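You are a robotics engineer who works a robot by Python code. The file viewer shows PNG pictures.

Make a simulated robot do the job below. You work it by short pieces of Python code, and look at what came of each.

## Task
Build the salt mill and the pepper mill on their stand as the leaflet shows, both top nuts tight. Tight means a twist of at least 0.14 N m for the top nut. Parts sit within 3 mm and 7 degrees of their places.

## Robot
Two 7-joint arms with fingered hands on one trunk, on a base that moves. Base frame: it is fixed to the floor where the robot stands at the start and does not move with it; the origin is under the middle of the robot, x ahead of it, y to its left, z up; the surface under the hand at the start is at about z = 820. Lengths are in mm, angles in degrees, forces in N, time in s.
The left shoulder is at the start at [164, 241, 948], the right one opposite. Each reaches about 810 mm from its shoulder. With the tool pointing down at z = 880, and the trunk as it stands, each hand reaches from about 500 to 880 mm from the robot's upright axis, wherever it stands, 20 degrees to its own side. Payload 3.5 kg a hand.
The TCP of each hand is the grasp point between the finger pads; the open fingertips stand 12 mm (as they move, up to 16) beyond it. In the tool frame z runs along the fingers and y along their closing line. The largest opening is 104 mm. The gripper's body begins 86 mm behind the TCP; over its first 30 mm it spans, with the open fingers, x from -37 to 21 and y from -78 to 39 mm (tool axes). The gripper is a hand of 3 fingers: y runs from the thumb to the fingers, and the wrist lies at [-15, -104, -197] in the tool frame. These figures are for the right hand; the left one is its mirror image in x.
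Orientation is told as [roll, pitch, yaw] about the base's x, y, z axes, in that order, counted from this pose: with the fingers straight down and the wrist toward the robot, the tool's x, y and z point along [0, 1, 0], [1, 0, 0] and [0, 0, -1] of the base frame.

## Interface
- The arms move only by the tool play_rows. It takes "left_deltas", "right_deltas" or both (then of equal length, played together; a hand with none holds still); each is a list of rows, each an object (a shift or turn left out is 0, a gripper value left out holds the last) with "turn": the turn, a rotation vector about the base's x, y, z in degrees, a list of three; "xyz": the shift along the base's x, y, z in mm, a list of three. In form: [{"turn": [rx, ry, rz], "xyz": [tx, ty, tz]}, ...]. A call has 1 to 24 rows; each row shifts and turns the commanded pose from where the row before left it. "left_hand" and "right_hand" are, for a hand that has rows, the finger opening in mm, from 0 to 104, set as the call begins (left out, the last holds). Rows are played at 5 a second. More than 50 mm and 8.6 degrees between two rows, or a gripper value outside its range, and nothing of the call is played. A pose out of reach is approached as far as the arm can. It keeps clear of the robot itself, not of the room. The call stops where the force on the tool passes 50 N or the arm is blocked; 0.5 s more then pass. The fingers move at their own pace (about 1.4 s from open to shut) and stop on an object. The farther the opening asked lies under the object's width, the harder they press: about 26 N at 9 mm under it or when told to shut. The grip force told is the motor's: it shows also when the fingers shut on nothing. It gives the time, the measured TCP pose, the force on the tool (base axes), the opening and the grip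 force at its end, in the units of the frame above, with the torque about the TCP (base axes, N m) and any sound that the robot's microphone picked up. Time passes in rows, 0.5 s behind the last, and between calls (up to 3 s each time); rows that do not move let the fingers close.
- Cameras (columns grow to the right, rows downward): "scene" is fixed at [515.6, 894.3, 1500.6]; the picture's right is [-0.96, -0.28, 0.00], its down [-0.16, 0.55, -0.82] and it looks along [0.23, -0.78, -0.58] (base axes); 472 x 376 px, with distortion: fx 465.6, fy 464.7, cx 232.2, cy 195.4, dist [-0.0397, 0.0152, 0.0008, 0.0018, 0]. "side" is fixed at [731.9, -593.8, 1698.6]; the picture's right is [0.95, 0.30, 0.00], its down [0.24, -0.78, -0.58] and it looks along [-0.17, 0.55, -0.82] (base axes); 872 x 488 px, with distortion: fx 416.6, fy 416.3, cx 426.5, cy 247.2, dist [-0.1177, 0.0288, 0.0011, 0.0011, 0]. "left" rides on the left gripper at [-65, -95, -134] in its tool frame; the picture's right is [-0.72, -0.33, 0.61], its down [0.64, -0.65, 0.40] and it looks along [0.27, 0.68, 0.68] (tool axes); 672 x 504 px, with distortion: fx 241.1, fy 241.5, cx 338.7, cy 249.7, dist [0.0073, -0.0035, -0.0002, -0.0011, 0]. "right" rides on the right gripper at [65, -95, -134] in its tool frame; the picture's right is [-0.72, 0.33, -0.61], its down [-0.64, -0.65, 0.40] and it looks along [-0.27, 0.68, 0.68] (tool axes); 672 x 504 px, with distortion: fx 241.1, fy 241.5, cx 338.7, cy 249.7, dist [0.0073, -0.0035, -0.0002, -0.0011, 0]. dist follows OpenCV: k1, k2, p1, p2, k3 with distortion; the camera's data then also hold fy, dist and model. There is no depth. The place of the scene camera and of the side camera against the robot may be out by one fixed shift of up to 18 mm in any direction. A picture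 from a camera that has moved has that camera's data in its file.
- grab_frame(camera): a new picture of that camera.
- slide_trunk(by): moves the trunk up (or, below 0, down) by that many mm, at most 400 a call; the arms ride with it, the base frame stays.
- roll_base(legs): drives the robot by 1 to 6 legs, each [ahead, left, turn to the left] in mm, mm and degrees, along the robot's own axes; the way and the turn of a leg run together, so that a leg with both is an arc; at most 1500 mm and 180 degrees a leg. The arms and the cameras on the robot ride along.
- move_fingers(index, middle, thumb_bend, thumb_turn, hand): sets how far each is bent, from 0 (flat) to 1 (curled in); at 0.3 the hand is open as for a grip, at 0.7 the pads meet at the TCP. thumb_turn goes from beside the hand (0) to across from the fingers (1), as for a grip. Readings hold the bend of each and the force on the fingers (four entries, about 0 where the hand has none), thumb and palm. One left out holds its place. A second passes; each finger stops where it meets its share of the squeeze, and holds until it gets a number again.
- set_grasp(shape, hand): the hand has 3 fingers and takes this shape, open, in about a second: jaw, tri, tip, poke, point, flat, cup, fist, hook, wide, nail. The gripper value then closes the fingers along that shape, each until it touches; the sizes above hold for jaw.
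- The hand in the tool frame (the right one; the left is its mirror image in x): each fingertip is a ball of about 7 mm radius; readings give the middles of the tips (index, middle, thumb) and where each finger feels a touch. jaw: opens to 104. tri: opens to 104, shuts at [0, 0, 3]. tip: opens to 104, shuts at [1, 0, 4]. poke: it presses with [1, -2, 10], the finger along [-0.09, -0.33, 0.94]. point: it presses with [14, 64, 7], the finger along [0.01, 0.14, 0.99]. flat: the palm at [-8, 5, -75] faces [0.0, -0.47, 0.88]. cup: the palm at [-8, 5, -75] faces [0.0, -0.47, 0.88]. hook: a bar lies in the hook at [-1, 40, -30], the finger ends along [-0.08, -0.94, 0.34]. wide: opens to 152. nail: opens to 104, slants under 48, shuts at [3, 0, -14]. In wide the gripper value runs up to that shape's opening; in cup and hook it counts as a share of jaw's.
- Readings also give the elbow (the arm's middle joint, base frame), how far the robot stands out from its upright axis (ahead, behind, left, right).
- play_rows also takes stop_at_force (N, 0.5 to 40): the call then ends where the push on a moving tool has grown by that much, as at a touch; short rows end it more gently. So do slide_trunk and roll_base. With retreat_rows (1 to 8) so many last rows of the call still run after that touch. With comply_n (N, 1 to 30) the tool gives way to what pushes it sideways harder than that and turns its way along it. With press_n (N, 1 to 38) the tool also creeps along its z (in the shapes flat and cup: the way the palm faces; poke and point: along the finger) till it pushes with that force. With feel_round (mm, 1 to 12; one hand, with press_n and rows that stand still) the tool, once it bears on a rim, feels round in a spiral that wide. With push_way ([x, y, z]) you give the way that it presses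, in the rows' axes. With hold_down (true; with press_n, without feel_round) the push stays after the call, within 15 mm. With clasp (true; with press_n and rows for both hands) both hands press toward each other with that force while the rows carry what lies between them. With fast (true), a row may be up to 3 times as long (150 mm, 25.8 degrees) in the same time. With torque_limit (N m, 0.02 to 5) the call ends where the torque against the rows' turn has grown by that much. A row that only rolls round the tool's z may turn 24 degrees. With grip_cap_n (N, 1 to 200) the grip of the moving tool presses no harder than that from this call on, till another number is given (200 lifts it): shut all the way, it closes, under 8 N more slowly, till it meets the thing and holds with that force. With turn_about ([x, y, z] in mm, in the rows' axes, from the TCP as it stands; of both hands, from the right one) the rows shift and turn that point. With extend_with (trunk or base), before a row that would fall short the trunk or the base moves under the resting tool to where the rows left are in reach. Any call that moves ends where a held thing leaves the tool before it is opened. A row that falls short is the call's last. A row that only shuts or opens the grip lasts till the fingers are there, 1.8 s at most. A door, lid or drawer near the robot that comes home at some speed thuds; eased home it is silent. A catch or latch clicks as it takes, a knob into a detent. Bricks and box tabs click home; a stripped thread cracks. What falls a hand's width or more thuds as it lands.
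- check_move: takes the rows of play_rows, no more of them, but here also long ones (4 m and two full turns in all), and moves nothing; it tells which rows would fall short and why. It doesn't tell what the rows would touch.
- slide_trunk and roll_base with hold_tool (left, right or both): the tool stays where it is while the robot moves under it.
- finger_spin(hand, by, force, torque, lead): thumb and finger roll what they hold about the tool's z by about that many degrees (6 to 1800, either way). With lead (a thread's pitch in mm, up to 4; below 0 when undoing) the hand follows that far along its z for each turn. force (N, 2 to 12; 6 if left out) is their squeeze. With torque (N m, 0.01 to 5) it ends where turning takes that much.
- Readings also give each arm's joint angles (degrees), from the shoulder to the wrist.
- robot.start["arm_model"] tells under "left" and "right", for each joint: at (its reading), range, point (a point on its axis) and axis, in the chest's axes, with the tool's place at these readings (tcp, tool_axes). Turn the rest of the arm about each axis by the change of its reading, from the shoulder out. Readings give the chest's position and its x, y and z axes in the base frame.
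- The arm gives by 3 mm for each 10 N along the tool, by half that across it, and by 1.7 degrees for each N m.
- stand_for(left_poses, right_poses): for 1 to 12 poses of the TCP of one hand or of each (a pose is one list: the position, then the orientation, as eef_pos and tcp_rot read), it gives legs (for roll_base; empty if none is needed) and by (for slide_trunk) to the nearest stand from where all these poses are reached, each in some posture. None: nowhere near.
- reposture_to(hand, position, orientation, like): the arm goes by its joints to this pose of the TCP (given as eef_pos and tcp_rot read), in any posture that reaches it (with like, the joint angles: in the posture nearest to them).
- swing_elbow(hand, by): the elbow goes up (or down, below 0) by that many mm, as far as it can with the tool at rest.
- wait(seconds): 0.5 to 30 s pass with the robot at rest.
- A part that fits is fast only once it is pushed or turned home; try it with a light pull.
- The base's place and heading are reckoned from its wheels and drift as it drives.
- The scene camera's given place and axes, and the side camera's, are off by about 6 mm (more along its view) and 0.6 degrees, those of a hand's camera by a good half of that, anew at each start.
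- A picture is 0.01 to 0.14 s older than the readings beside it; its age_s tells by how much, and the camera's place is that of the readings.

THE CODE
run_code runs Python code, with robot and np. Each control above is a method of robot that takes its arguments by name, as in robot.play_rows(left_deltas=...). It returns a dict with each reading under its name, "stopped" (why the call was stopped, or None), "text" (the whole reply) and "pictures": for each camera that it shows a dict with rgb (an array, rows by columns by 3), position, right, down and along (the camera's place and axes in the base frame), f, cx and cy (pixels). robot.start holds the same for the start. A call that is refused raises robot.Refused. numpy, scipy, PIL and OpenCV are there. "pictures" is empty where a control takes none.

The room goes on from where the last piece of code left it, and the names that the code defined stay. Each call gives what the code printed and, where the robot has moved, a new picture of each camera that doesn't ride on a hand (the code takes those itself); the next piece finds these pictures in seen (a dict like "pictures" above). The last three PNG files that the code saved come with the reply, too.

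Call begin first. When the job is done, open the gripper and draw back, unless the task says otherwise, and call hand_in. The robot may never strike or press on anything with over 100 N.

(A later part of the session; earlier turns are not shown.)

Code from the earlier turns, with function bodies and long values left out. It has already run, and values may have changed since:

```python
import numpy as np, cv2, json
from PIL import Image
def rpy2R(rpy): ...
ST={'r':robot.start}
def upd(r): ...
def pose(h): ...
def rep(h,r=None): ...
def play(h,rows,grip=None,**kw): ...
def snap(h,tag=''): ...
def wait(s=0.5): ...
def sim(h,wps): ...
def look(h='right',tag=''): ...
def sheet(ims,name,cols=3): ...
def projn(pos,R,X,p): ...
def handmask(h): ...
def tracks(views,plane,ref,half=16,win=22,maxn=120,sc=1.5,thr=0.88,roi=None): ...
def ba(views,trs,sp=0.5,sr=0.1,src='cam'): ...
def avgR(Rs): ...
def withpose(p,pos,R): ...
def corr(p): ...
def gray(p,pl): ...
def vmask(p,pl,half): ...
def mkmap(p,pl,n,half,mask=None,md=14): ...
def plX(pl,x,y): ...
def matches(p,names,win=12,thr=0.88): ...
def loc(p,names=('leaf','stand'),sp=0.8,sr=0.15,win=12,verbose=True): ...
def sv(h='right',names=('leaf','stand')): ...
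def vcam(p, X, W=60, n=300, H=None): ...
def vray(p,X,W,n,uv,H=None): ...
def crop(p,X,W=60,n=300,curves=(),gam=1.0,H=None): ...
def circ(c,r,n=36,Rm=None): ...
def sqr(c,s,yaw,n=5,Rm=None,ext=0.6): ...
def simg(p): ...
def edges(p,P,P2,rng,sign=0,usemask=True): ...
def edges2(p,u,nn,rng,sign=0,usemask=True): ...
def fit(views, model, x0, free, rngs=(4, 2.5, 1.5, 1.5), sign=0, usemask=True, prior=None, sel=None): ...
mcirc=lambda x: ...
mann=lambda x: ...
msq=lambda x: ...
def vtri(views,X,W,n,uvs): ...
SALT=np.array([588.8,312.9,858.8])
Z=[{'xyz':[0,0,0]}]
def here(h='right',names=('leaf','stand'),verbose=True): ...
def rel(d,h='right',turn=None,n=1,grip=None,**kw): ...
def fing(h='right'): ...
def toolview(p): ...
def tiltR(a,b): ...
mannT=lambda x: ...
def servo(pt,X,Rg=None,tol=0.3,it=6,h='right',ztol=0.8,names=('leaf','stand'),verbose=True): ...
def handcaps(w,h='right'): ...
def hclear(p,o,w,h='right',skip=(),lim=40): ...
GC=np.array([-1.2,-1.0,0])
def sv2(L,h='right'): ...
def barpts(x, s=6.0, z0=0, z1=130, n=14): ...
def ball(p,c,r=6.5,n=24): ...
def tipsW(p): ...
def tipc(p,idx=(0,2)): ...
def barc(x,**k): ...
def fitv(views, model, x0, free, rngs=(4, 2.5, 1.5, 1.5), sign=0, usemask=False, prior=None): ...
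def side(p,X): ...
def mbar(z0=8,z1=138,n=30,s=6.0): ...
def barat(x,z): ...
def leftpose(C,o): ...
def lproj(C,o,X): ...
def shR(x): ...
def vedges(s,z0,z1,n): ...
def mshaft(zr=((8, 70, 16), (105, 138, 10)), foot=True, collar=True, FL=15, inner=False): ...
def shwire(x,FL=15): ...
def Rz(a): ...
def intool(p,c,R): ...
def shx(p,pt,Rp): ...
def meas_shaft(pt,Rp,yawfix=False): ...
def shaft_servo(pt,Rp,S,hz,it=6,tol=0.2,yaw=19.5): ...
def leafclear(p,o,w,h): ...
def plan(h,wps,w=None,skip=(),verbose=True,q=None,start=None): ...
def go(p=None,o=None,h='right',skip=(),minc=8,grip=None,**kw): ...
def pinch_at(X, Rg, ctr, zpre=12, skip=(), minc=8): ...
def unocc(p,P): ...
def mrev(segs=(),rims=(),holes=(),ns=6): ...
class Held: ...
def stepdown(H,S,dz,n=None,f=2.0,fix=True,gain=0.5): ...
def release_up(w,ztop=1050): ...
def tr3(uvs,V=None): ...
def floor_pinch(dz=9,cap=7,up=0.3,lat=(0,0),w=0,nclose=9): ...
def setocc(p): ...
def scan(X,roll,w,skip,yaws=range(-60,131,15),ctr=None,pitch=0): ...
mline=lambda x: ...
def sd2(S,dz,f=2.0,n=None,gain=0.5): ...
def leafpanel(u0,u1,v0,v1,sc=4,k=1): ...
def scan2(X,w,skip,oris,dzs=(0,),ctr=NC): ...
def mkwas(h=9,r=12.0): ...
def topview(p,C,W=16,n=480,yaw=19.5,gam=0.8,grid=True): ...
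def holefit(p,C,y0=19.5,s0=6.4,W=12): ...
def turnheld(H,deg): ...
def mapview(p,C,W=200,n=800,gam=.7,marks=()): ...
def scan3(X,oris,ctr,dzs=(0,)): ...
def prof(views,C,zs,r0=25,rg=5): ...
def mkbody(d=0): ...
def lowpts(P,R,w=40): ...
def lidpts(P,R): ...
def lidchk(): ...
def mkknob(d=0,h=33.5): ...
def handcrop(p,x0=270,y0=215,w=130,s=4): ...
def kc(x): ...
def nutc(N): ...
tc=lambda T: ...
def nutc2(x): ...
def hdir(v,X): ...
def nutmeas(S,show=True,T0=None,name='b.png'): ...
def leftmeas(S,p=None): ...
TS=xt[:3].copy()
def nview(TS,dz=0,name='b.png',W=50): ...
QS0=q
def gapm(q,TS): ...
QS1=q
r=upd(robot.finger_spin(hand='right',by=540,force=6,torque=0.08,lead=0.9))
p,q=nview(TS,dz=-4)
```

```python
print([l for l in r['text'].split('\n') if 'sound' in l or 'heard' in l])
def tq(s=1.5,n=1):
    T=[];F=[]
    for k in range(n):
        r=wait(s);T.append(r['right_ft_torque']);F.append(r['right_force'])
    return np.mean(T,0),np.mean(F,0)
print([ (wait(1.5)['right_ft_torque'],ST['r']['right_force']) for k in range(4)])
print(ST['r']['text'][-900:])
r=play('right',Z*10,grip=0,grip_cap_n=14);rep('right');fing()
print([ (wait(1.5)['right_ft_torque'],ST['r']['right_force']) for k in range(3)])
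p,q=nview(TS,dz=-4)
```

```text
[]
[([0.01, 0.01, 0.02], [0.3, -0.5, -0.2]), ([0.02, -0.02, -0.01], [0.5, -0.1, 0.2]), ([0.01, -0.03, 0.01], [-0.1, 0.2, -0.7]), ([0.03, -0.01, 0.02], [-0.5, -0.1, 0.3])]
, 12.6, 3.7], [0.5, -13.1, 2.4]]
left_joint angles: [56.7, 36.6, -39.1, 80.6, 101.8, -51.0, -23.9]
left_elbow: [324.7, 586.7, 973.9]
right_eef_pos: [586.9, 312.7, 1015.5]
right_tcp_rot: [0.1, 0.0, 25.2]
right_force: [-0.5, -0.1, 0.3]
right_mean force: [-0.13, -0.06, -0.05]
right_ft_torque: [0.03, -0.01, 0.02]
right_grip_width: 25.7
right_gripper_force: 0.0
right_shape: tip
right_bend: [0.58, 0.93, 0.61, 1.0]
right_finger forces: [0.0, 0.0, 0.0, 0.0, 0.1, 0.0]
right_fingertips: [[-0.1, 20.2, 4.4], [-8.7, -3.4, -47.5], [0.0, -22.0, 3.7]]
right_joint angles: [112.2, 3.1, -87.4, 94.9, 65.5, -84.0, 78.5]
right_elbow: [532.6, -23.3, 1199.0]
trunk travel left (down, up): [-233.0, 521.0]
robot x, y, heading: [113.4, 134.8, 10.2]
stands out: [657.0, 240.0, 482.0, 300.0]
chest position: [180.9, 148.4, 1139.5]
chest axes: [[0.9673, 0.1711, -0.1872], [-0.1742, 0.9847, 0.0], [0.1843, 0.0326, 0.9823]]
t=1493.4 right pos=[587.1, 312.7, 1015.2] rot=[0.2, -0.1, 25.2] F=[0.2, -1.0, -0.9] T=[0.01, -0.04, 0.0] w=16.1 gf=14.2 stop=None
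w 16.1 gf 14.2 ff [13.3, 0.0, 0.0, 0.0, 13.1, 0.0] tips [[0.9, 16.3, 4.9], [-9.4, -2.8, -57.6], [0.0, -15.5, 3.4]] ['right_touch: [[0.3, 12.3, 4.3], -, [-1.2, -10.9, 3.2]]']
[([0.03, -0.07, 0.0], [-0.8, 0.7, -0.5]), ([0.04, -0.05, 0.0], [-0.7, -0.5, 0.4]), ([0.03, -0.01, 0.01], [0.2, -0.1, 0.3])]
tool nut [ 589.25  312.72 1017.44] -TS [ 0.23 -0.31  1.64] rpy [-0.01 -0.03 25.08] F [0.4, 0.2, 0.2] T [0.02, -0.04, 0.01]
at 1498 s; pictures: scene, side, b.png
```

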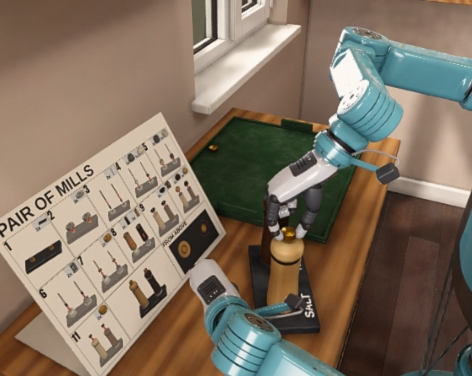

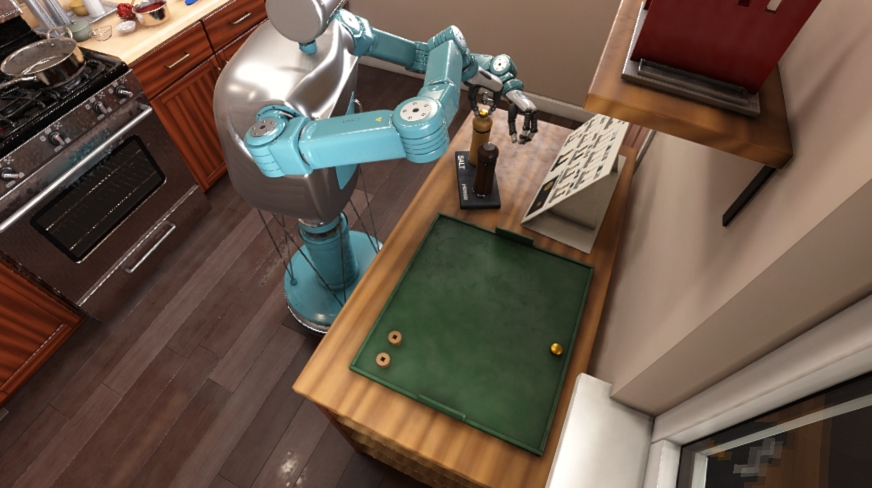

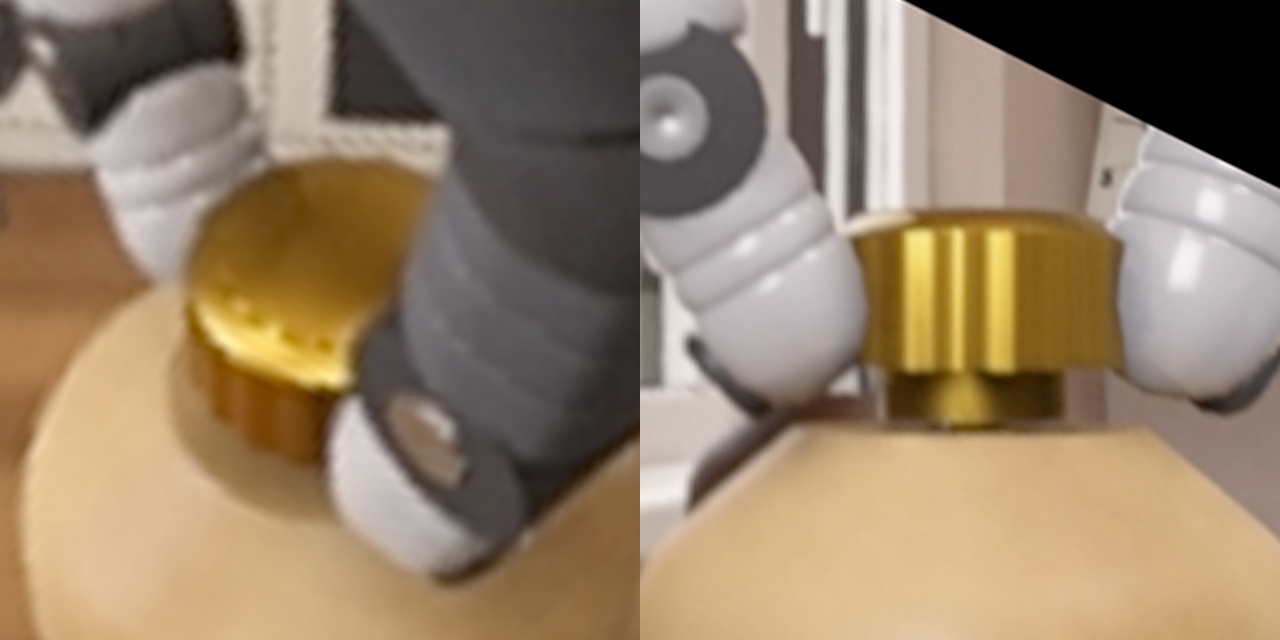

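```python
def tq(n=5):
    T=[];F=[]
    for k in range(n):
        r=wait(0.5);T.append(r['right_ft_torque']);F.append(r['right_force'])
    return np.mean(T,0),np.mean(F,0)
def snd(r): return [l for l in r['text'].split('\n') if 'sound' in l.lower()]
def wturn(deg,lim=0.2,n=None):
    R=pose('right')[1];v=R@np.array([0,0.7,0])
    n=n or int(max(1,abs(deg)//2))
    r=play('right',[{'turn':[0,0,deg/n]}]*n,turn_about=v.tolist(),torque_limit=lim);s=r['stopped'];so=snd(r);t0=r['right_ft_torque']
    T,F=tq();r=ST['r'];print('yaw',r['right_tcp_rot'][2],'T0',t0[2],'T',np.round(T,3),'F',np.round(F,1),'touch',r.get('right_touch'),'w',r['right_grip_width'],s,so);return T,s
ims=[crop(q,TS+[0,0,-10],60,480,gam=.7)]
for k in range(3):
    T,s=wturn(-6,0.16);q=loc(snap('left'),verbose=False);ims.append(crop(q,TS+[0,0,-10],60,480,gam=.7))
    if s or abs(T[2])>0.15:break
sheet(ims,'a.png',4)
```

```text
yaw 18.9 T0 0.06 T [0.01 0.   0.06] F [0.3 0.5 0.3] touch [[1.8, 12.0, 3.8], None, [0.4, -11.4, 2.8]] w 15.9 None []
yaw 13.0 T0 -0.03 T [0.01 0.02 0.01] F [-0.1  0.7  0. ] touch None w 0.2 stopped in row 3 (right hand): the held thing left the tool; the commanded pose is now the measured one []
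at 1506 s; pictures: scene, side, a.png
```

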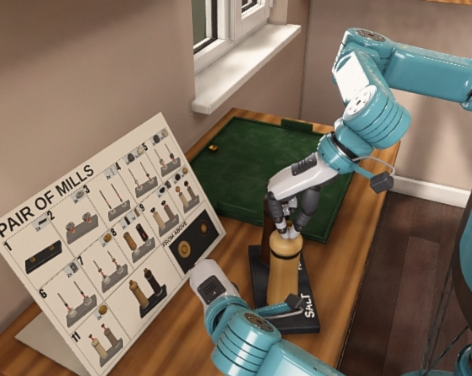

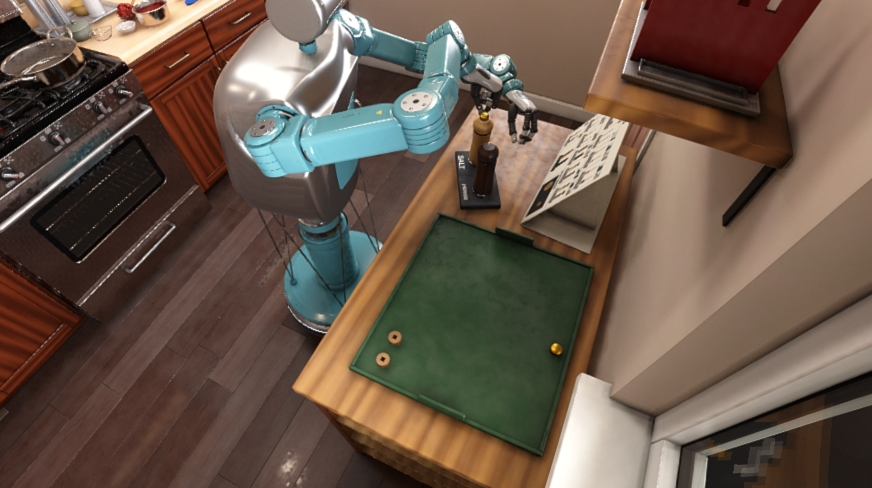

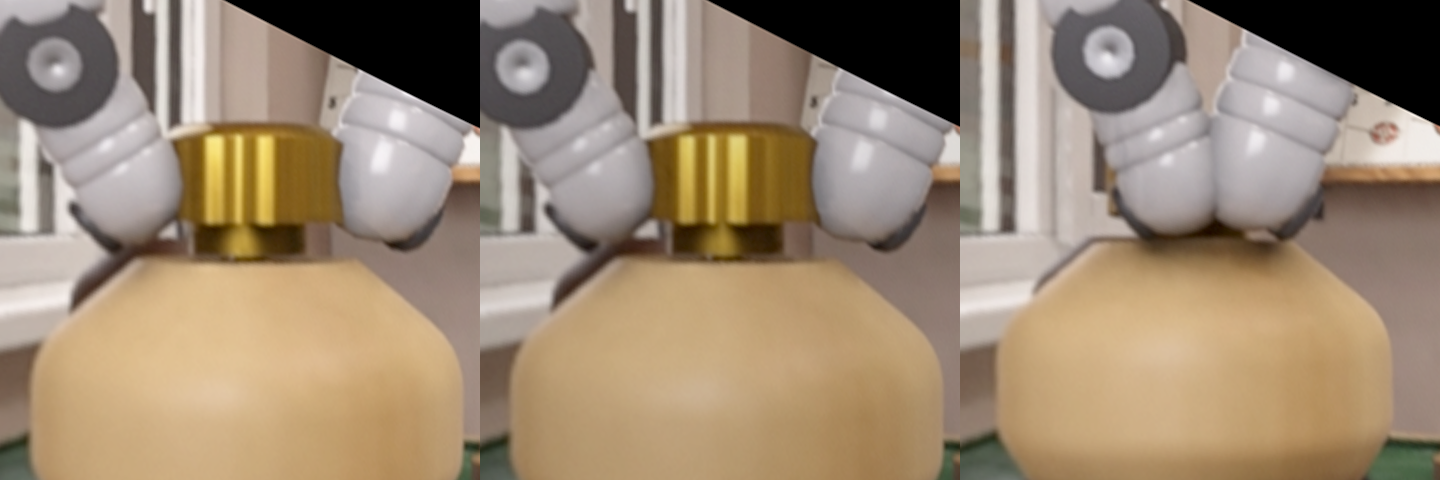

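```python
rep('right');fing();print(wait(1.5)['right_mean force'])
p0=snap('right');q0=snap('left')
p=loc(p0,names=('leaf',));q=loc(q0,names=('leaf',))
sheet([p0['rgb'],q0['rgb'],QS1['rgb']],'a.png',2)
sheet([crop(p,SALT+[0,0,100],260,800),crop(q,SALT+[0,0,70],260,800)],'b.png',2)
sc=seen['scene']['rgb'];sd=seen['side']['rgb']
sheet([cv2.resize(sc[170:350,220:350],None,fx=5,fy=5,interpolation=cv2.INTER_CUBIC),cv2.resize(sd[80:220,430:530],None,fx=6.4,fy=6.4,interpolation=cv2.INTER_CUBIC)],'c.png',2)
```

```text
t=1506.0 right pos=[587.9, 314.1, 1016.7] rot=[0.3, 0.1, 13.0] F=[0.1, 0.8, 0.4] T=[0.03, 0.01, 0.03] w=0.2 gf=6.1 stop=None
w 0.2 gf 6.1 ff [0.0, 0.0, 0.0, 0.0, 0.1, 0.2] tips [[0.9, 5.2, 4.5], [-9.2, -2.5, -59.3], [-0.7, -5.5, 2.6]] []
[0.07, 0.56, 0.45]
loc {'leaf': (23, 0.08)} tcp [ 588.06  313.54 1017.22] rpy [ 0.16  0.06 12.84] d [-0.13 -1.09 -0.1 ]
loc {'leaf': (55, 0.12)} tcp [688.12 360.91 911.58] rpy [-30.21 -25.16 -28.15] d [ 0.02 -2.04  0.23]
at 1508 s; pictures: scene, side, a.png, b.png, c.png
```

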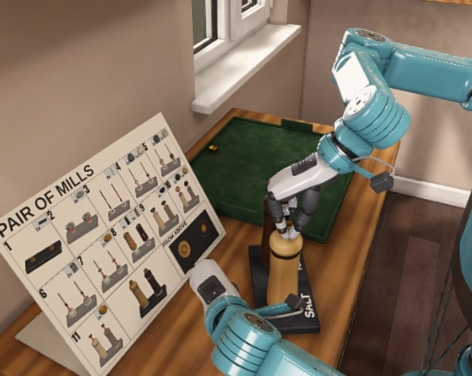

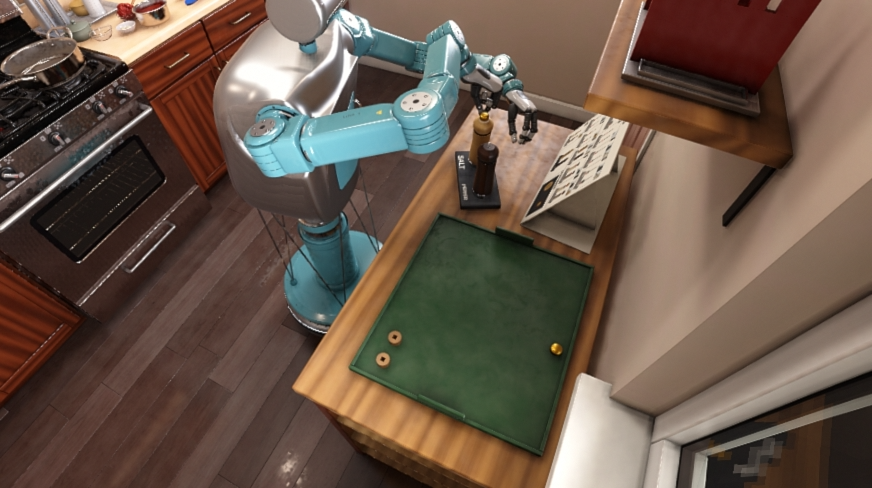

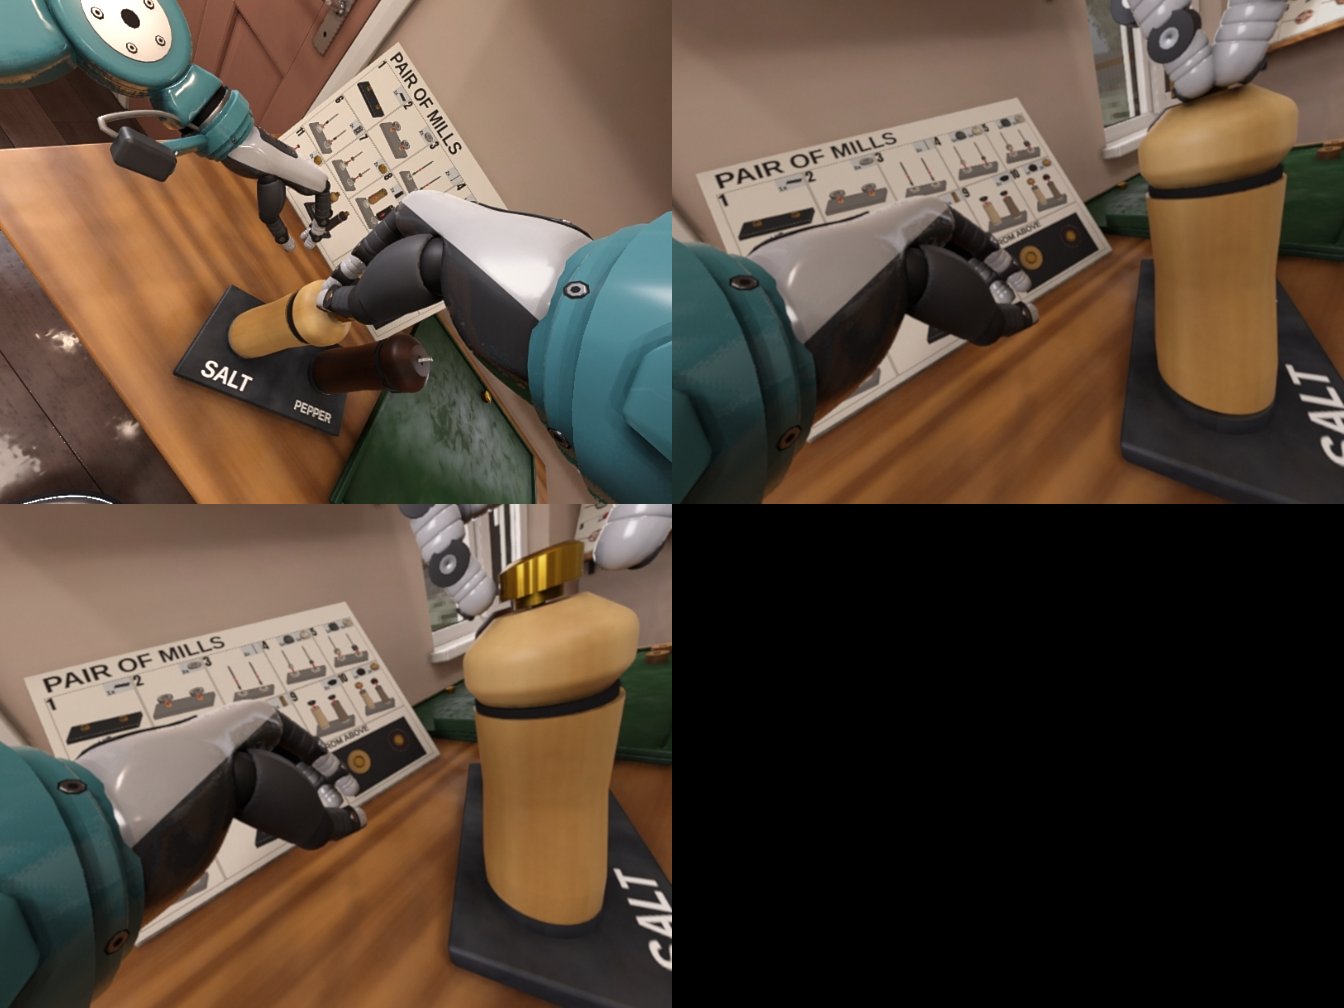

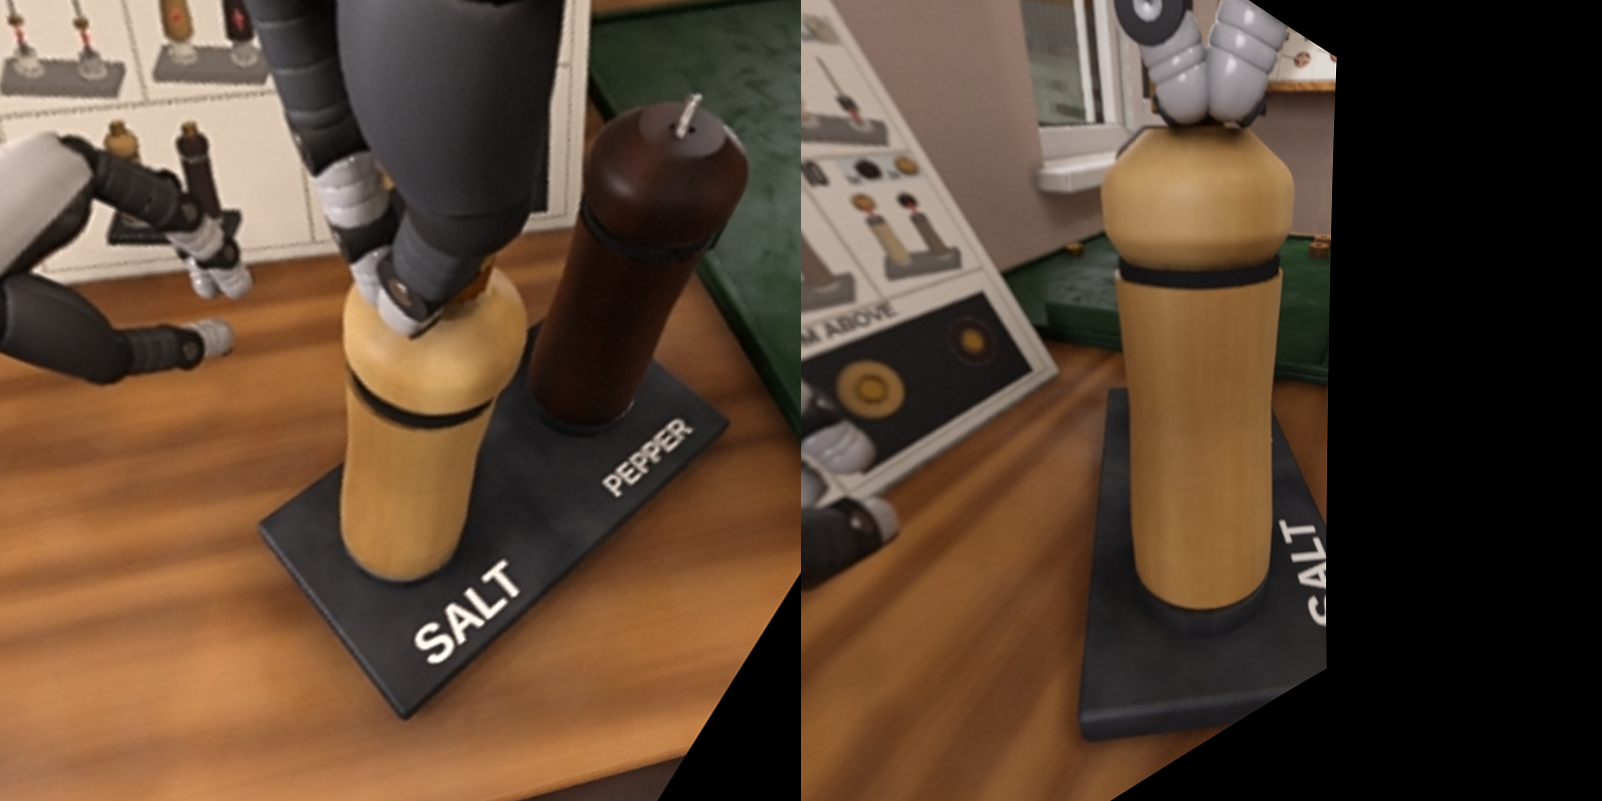

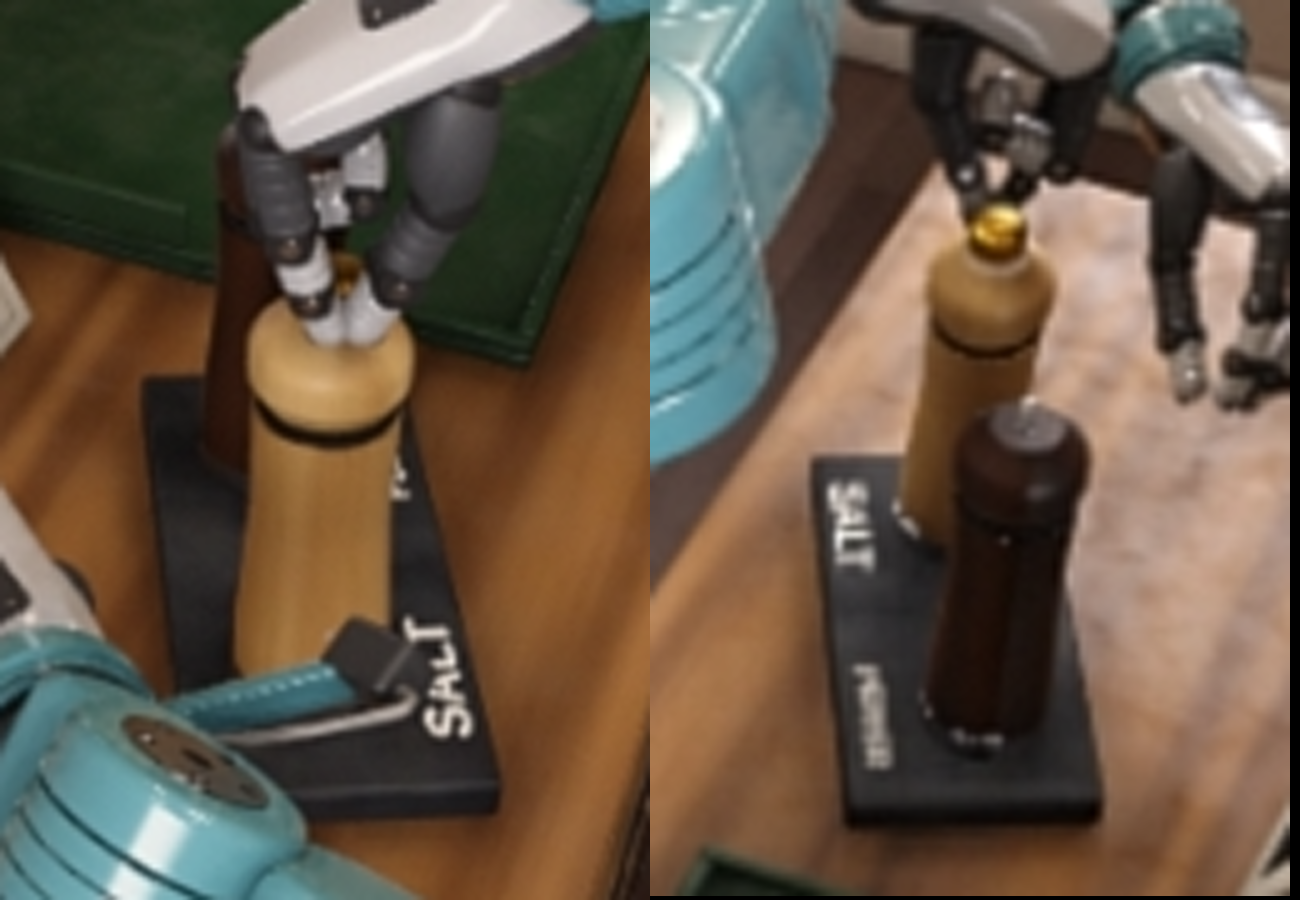

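```python
d=np.array([-0.26,0.966,0.0])
ims=[]
for k in range(4):
    r=rel(d*6+[0,0,0.3],n=12);w=wait(1.0);print(r['right_eef_pos'],w['right_mean force'],snd(r),snd(w))
    q=loc(snap('left'),verbose=False);ims.append(crop(q,SALT+[0,0,70],230,480))
p=here()
sheet(ims,'a.png',4);sheet([crop(p,SALT+[0,0,100],260,800)],'b.png')
```

```text
[585.6, 319.8, 1016.9] [-0.25, 0.13, -0.17] [] []
[585.3, 325.8, 1016.4] [0.14, -0.08, 0.15] [] []
[584.7, 332.1, 1016.6] [-0.17, -0.05, 0.45] [] []
[584.5, 338.1, 1015.3] [-0.13, 0.0, -0.03] [] []
loc {'leaf': (14, 0.08), 'stand': (20, 0.05)} tcp [ 583.61  337.16 1016.69] rpy [ 0.13 -0.   12.91] d [-0.23 -1.62  0.13]
at 1522 s; pictures: scene, side, a.png, b.png
```

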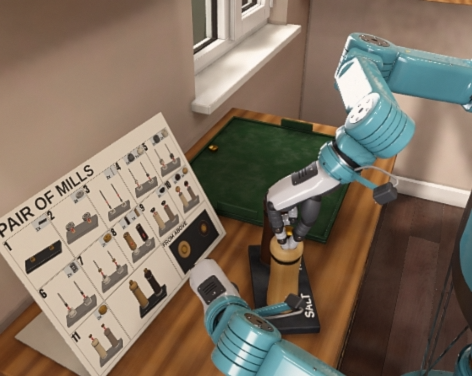

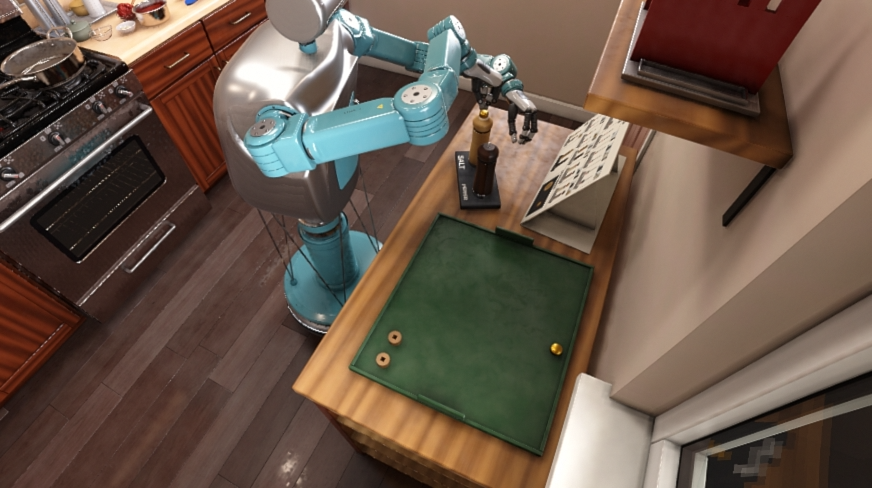

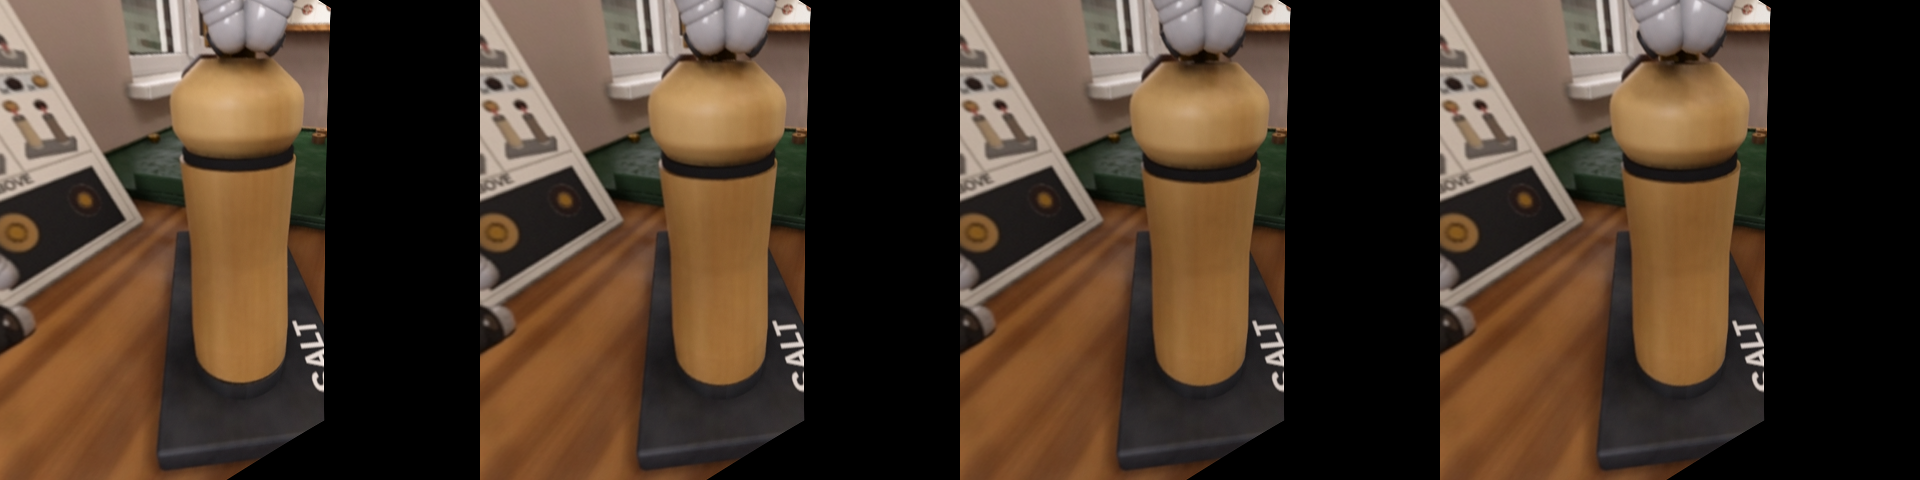

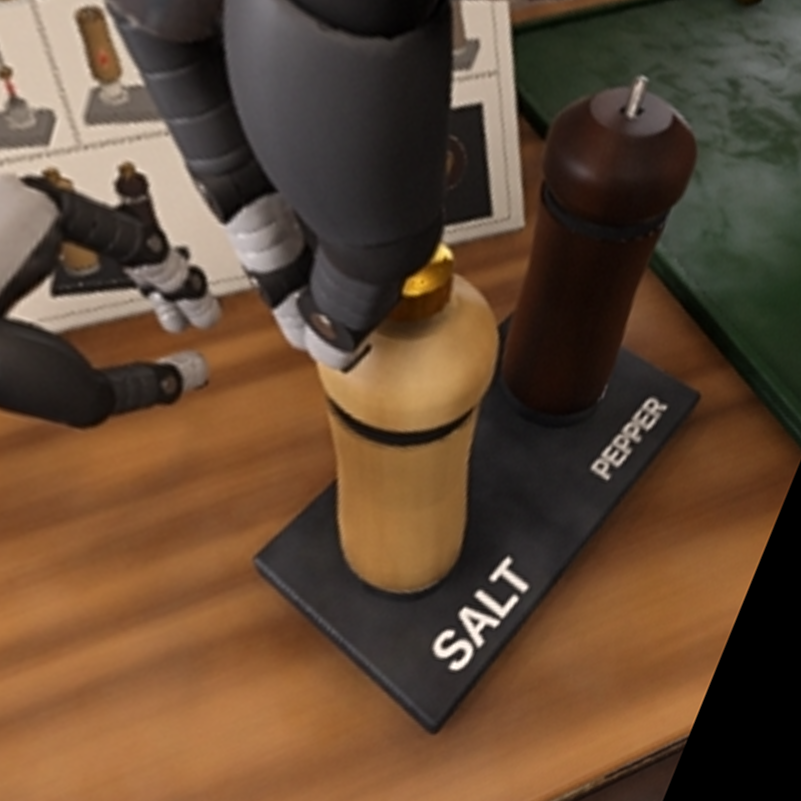

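```python
rel([0,0,45],n=6);play('right',Z*4,grip=40);rep('right')
p=here();q=loc(snap('left'))
sheet([crop(v,SALT+[0,0,z],W,600,gam=.8) for z,W in ((135,90),(0,90)) for v in (QS1,q)],'a.png',2)
Image.fromarray(p['rgb']).save('b.png')
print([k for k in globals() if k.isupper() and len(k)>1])
```

```text
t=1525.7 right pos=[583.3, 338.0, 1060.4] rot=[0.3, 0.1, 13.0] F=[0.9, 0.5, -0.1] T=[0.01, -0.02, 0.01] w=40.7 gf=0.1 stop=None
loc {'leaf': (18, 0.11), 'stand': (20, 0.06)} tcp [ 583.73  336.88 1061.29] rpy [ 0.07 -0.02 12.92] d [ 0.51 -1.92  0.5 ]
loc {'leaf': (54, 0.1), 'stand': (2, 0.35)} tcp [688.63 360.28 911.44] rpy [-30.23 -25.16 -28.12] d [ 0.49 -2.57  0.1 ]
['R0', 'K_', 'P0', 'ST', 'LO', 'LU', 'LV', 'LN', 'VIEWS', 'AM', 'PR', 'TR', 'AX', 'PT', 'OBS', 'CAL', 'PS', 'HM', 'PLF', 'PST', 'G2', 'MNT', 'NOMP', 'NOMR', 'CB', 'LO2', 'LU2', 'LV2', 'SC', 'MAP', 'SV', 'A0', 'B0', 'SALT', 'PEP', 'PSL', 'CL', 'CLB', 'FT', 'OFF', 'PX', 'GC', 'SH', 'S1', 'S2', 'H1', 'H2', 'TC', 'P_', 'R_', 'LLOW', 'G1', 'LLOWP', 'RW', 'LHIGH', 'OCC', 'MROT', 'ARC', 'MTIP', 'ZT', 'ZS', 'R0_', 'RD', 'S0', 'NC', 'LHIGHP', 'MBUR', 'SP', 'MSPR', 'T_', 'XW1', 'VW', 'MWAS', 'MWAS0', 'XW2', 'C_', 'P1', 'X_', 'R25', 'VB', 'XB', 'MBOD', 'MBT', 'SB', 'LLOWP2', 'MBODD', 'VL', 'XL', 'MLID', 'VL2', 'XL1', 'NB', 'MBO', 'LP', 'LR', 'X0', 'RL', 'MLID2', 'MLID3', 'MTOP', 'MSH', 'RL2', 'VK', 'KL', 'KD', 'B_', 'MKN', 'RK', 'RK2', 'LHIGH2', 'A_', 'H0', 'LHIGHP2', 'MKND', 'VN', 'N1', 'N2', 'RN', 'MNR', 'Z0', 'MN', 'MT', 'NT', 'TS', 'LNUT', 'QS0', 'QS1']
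at 1526 s; pictures: scene, side, a.png, b.png
```

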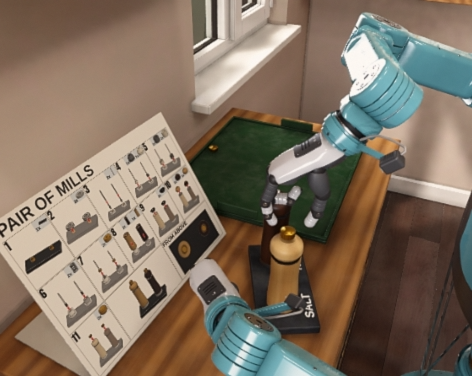

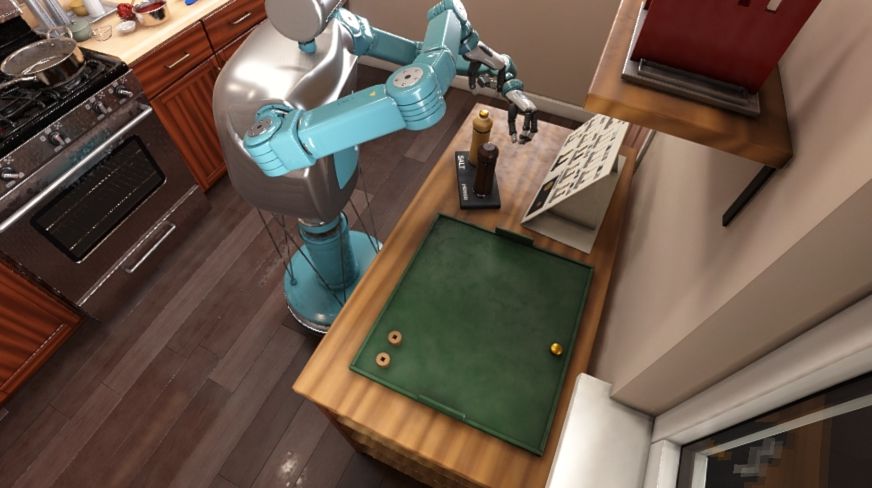

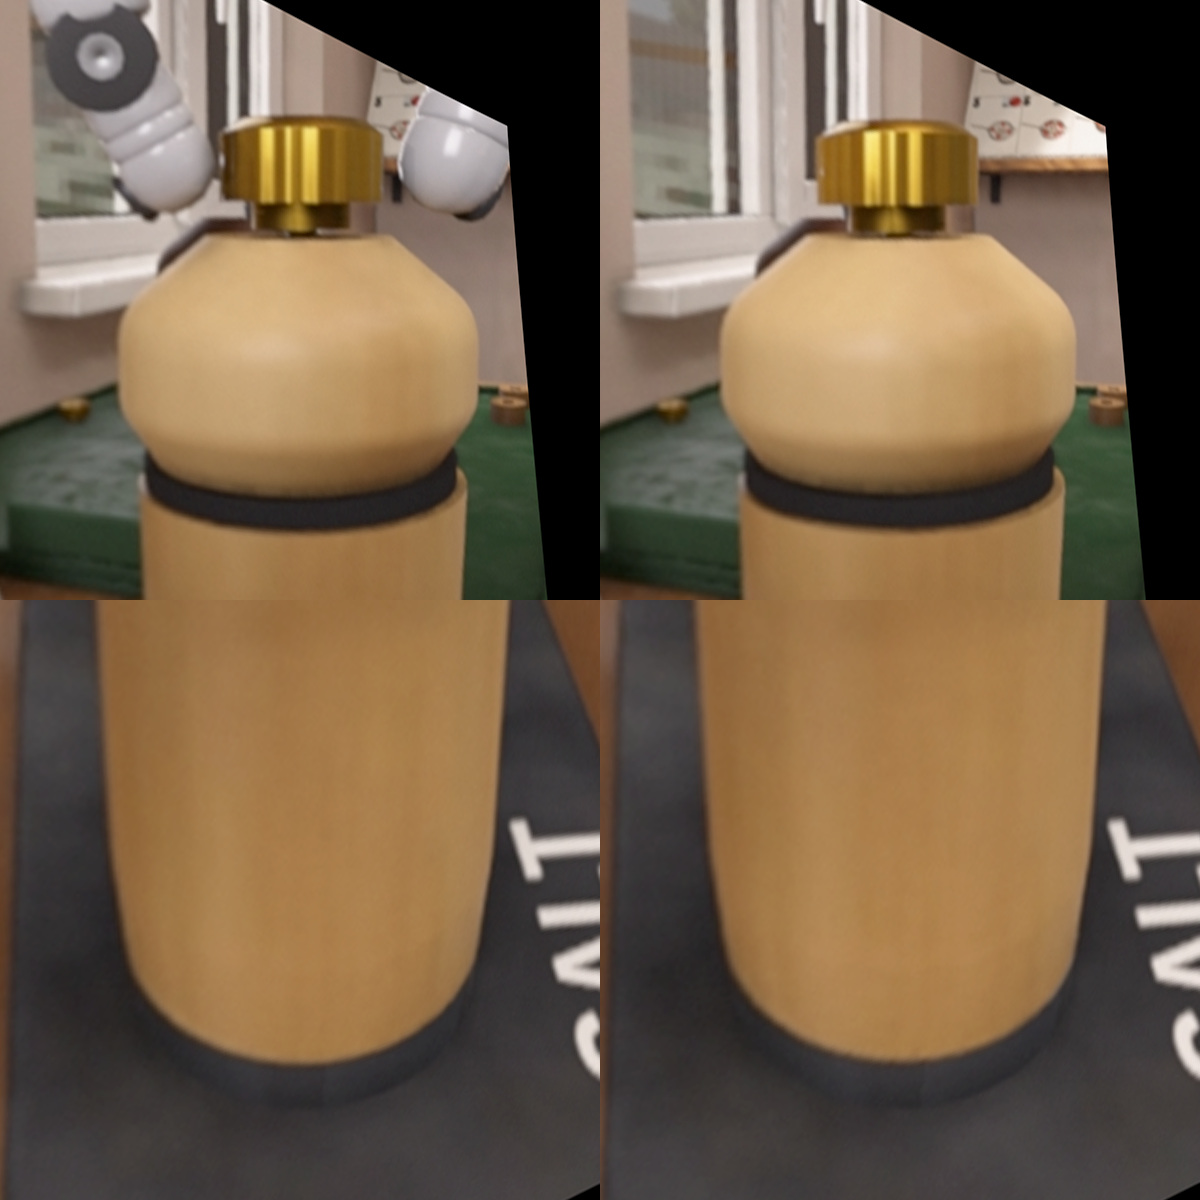

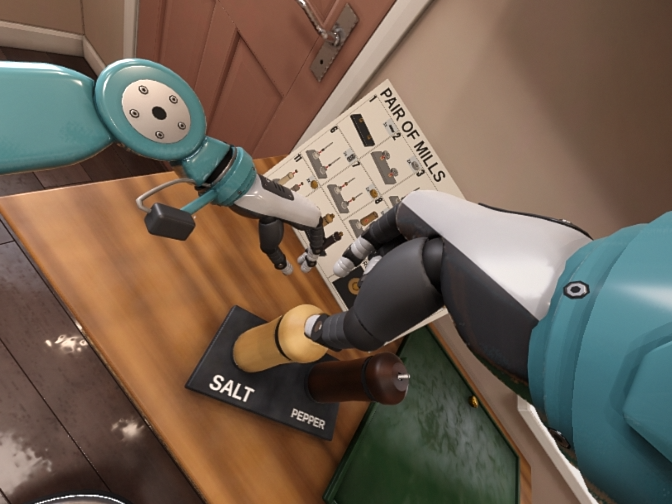

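```python
print(GC)
rel([0,0,15],n=2)
upd(robot.set_grasp(shape='tri',hand='right'));fing()
for w in (40,30,24,20,16):
    play('right',Z*6,grip=w);wait(0.5);t=np.array(ST['r']['right_fingertips']);
    # centre of the circle through the three tip centres
    A=2*(t[1:,:2]-t[0,:2]);b=(t[1:,:2]**2).sum(1)-(t[0,:2]**2).sum();c=np.linalg.solve(A,b)
    print(w,ST['r']['right_grip_width'],t.tolist(),'centre',c,'r',np.linalg.norm(t[0,:2]-c))
p=here();sheet([crop(p,p['tv'],90,600)],'a.png')
```

```text
[-1.2 -1.   0. ]
w 97.3 gf 0.1 ff [0.0, 0.0, 0.0, 0.1, 0.0, 0.0] tips [[8.1, 58.2, 2.8], [-9.5, 51.9, 5.8], [-0.1, -59.8, 2.2]] []
40 37.4 [[7.8, 26.9, 4.1], [-8.8, 27.4, 4.8], [-0.5, -27.1, 3.2]] centre [-1.3   0.66] r 27.77197059307067
30 30.7 [[7.5, 21.6, 4.6], [-8.5, 22.2, 4.2], [0.0, -23.0, 2.6]] centre [-1.32  0.15] r 23.189178022385
24 22.8 [[7.7, 18.6, 3.8], [-8.8, 19.9, 4.6], [-0.1, -20.2, 2.9]] centre [-2.04  0.37] r 20.664472355604143
20 20.1 [[8.9, 17.1, 4.1], [-9.0, 18.4, 4.3], [-0.2, -18.2, 3.5]] centre [-1.27  0.9 ] r 19.12991029221734
16 16.9 [[7.8, 15.4, 3.8], [-8.7, 14.9, 3.8], [0.3, -16.1, 2.9]] centre [-0.01  0.62] r 16.71943637297023
loc {'leaf': (18, 0.09), 'stand': (20, 0.07)} tcp [ 583.94  336.61 1076.33] rpy [ 0.11  0.   12.92] d [ 0.83 -0.93 -0.17]
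at 1540 s; pictures: scene, side, a.png
```

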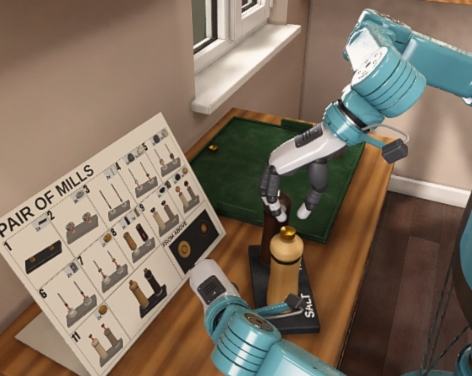

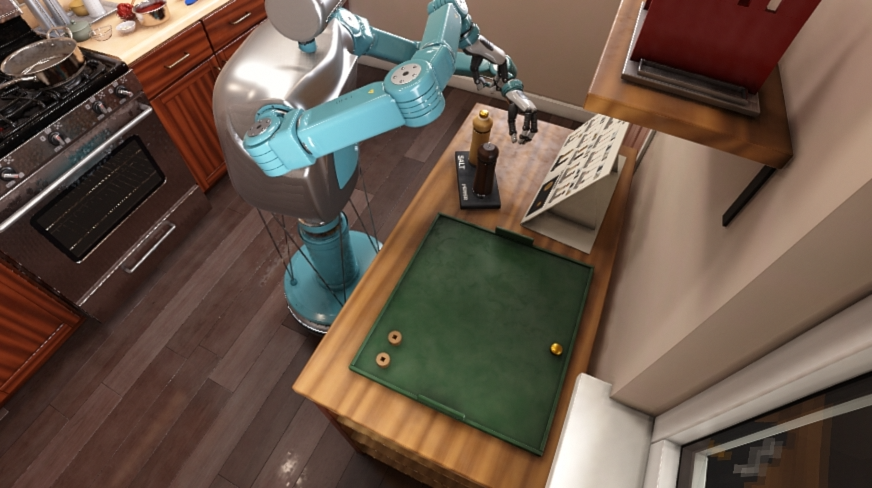

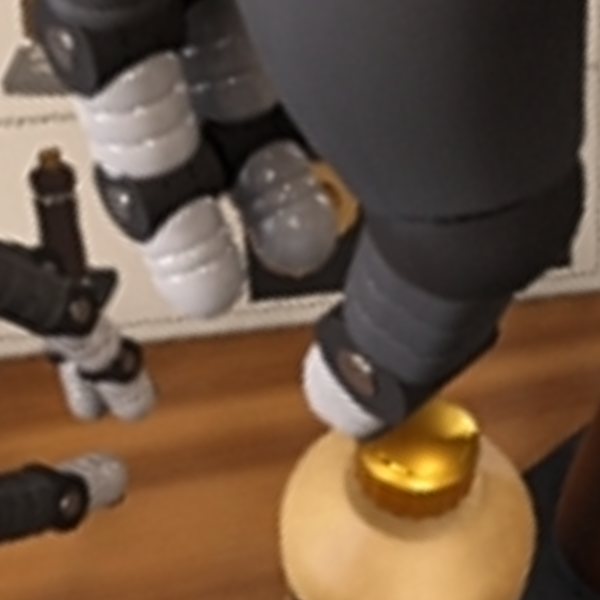

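```python
GT=np.array([-0.8,0.7,3.7])
R38=rpy2R([0,0,38])
play('right',Z*3,grip=42)
print(plan('right',[([589,314,1050],R38),([589,314,1018],R38),([589,314,1018],rpy2R([0,0,0]))],42,('salt','saltk','saltb')))
go([588,314,1050],R38,skip=('salt','saltk','saltb'),step=12,astep=4)
MN2=mrev(segs=[(11.9,-10,11.9,0,'rl'),(7.0,-13.8,7.0,-11.2,'l')],rims=[(11.9,-10.3,'front','l'),(11.8,0,'front','r')])
p=here();q=loc(snap('left'));setocc(p)
xn,e,n=fitv([p,q],MN2,np.r_[TS[:2],1018.3,0,0,0],[0,1,2],rngs=(3,2,1.5,1.5));print(xn,e,n)
sheet([crop(v,xn[:3]-[0,0,5],50,640,[MN2(xn,v,xn)[0]],gam=.7) for v in (p,q)],'b.png',2)
```

```text
plan [ 589  314 1050] err 0 q [114.   6. -85.  94.  71. -78.  63.] {}
 plan [ 589  314 1018] err 0 q [111.   7. -87.  96.  68. -76.  65.] {}
 plan [ 589  314 1018] err 0 q [115.  -5. -90.  87.  68. -97. 100.] {}
(69, 0)
go right [588.2, 313.6, 1050.7] [-0.1, -0.4, 38.0] F=[-0.2, 0.0, -0.6] clr=87 elbow=[530.8, -40.9, 1208.9] w=42.0
loc {'leaf': (14, 0.1), 'stand': (20, 0.09)} tcp [ 588.08  313.1  1049.65] rpy [-0.02 -0.33 37.82] d [ 0.29 -1.08 -0.85]
loc {'leaf': (54, 0.1), 'stand': (2, 0.47)} tcp [688.27 360.29 911.5 ] rpy [-30.22 -25.14 -28.08] d [ 0.13 -2.55  0.26]
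[ 589.57  309.39 1018.5     0.      0.      0.  ] 0.22 49
at 1544 s; pictures: scene, side, b.png
```

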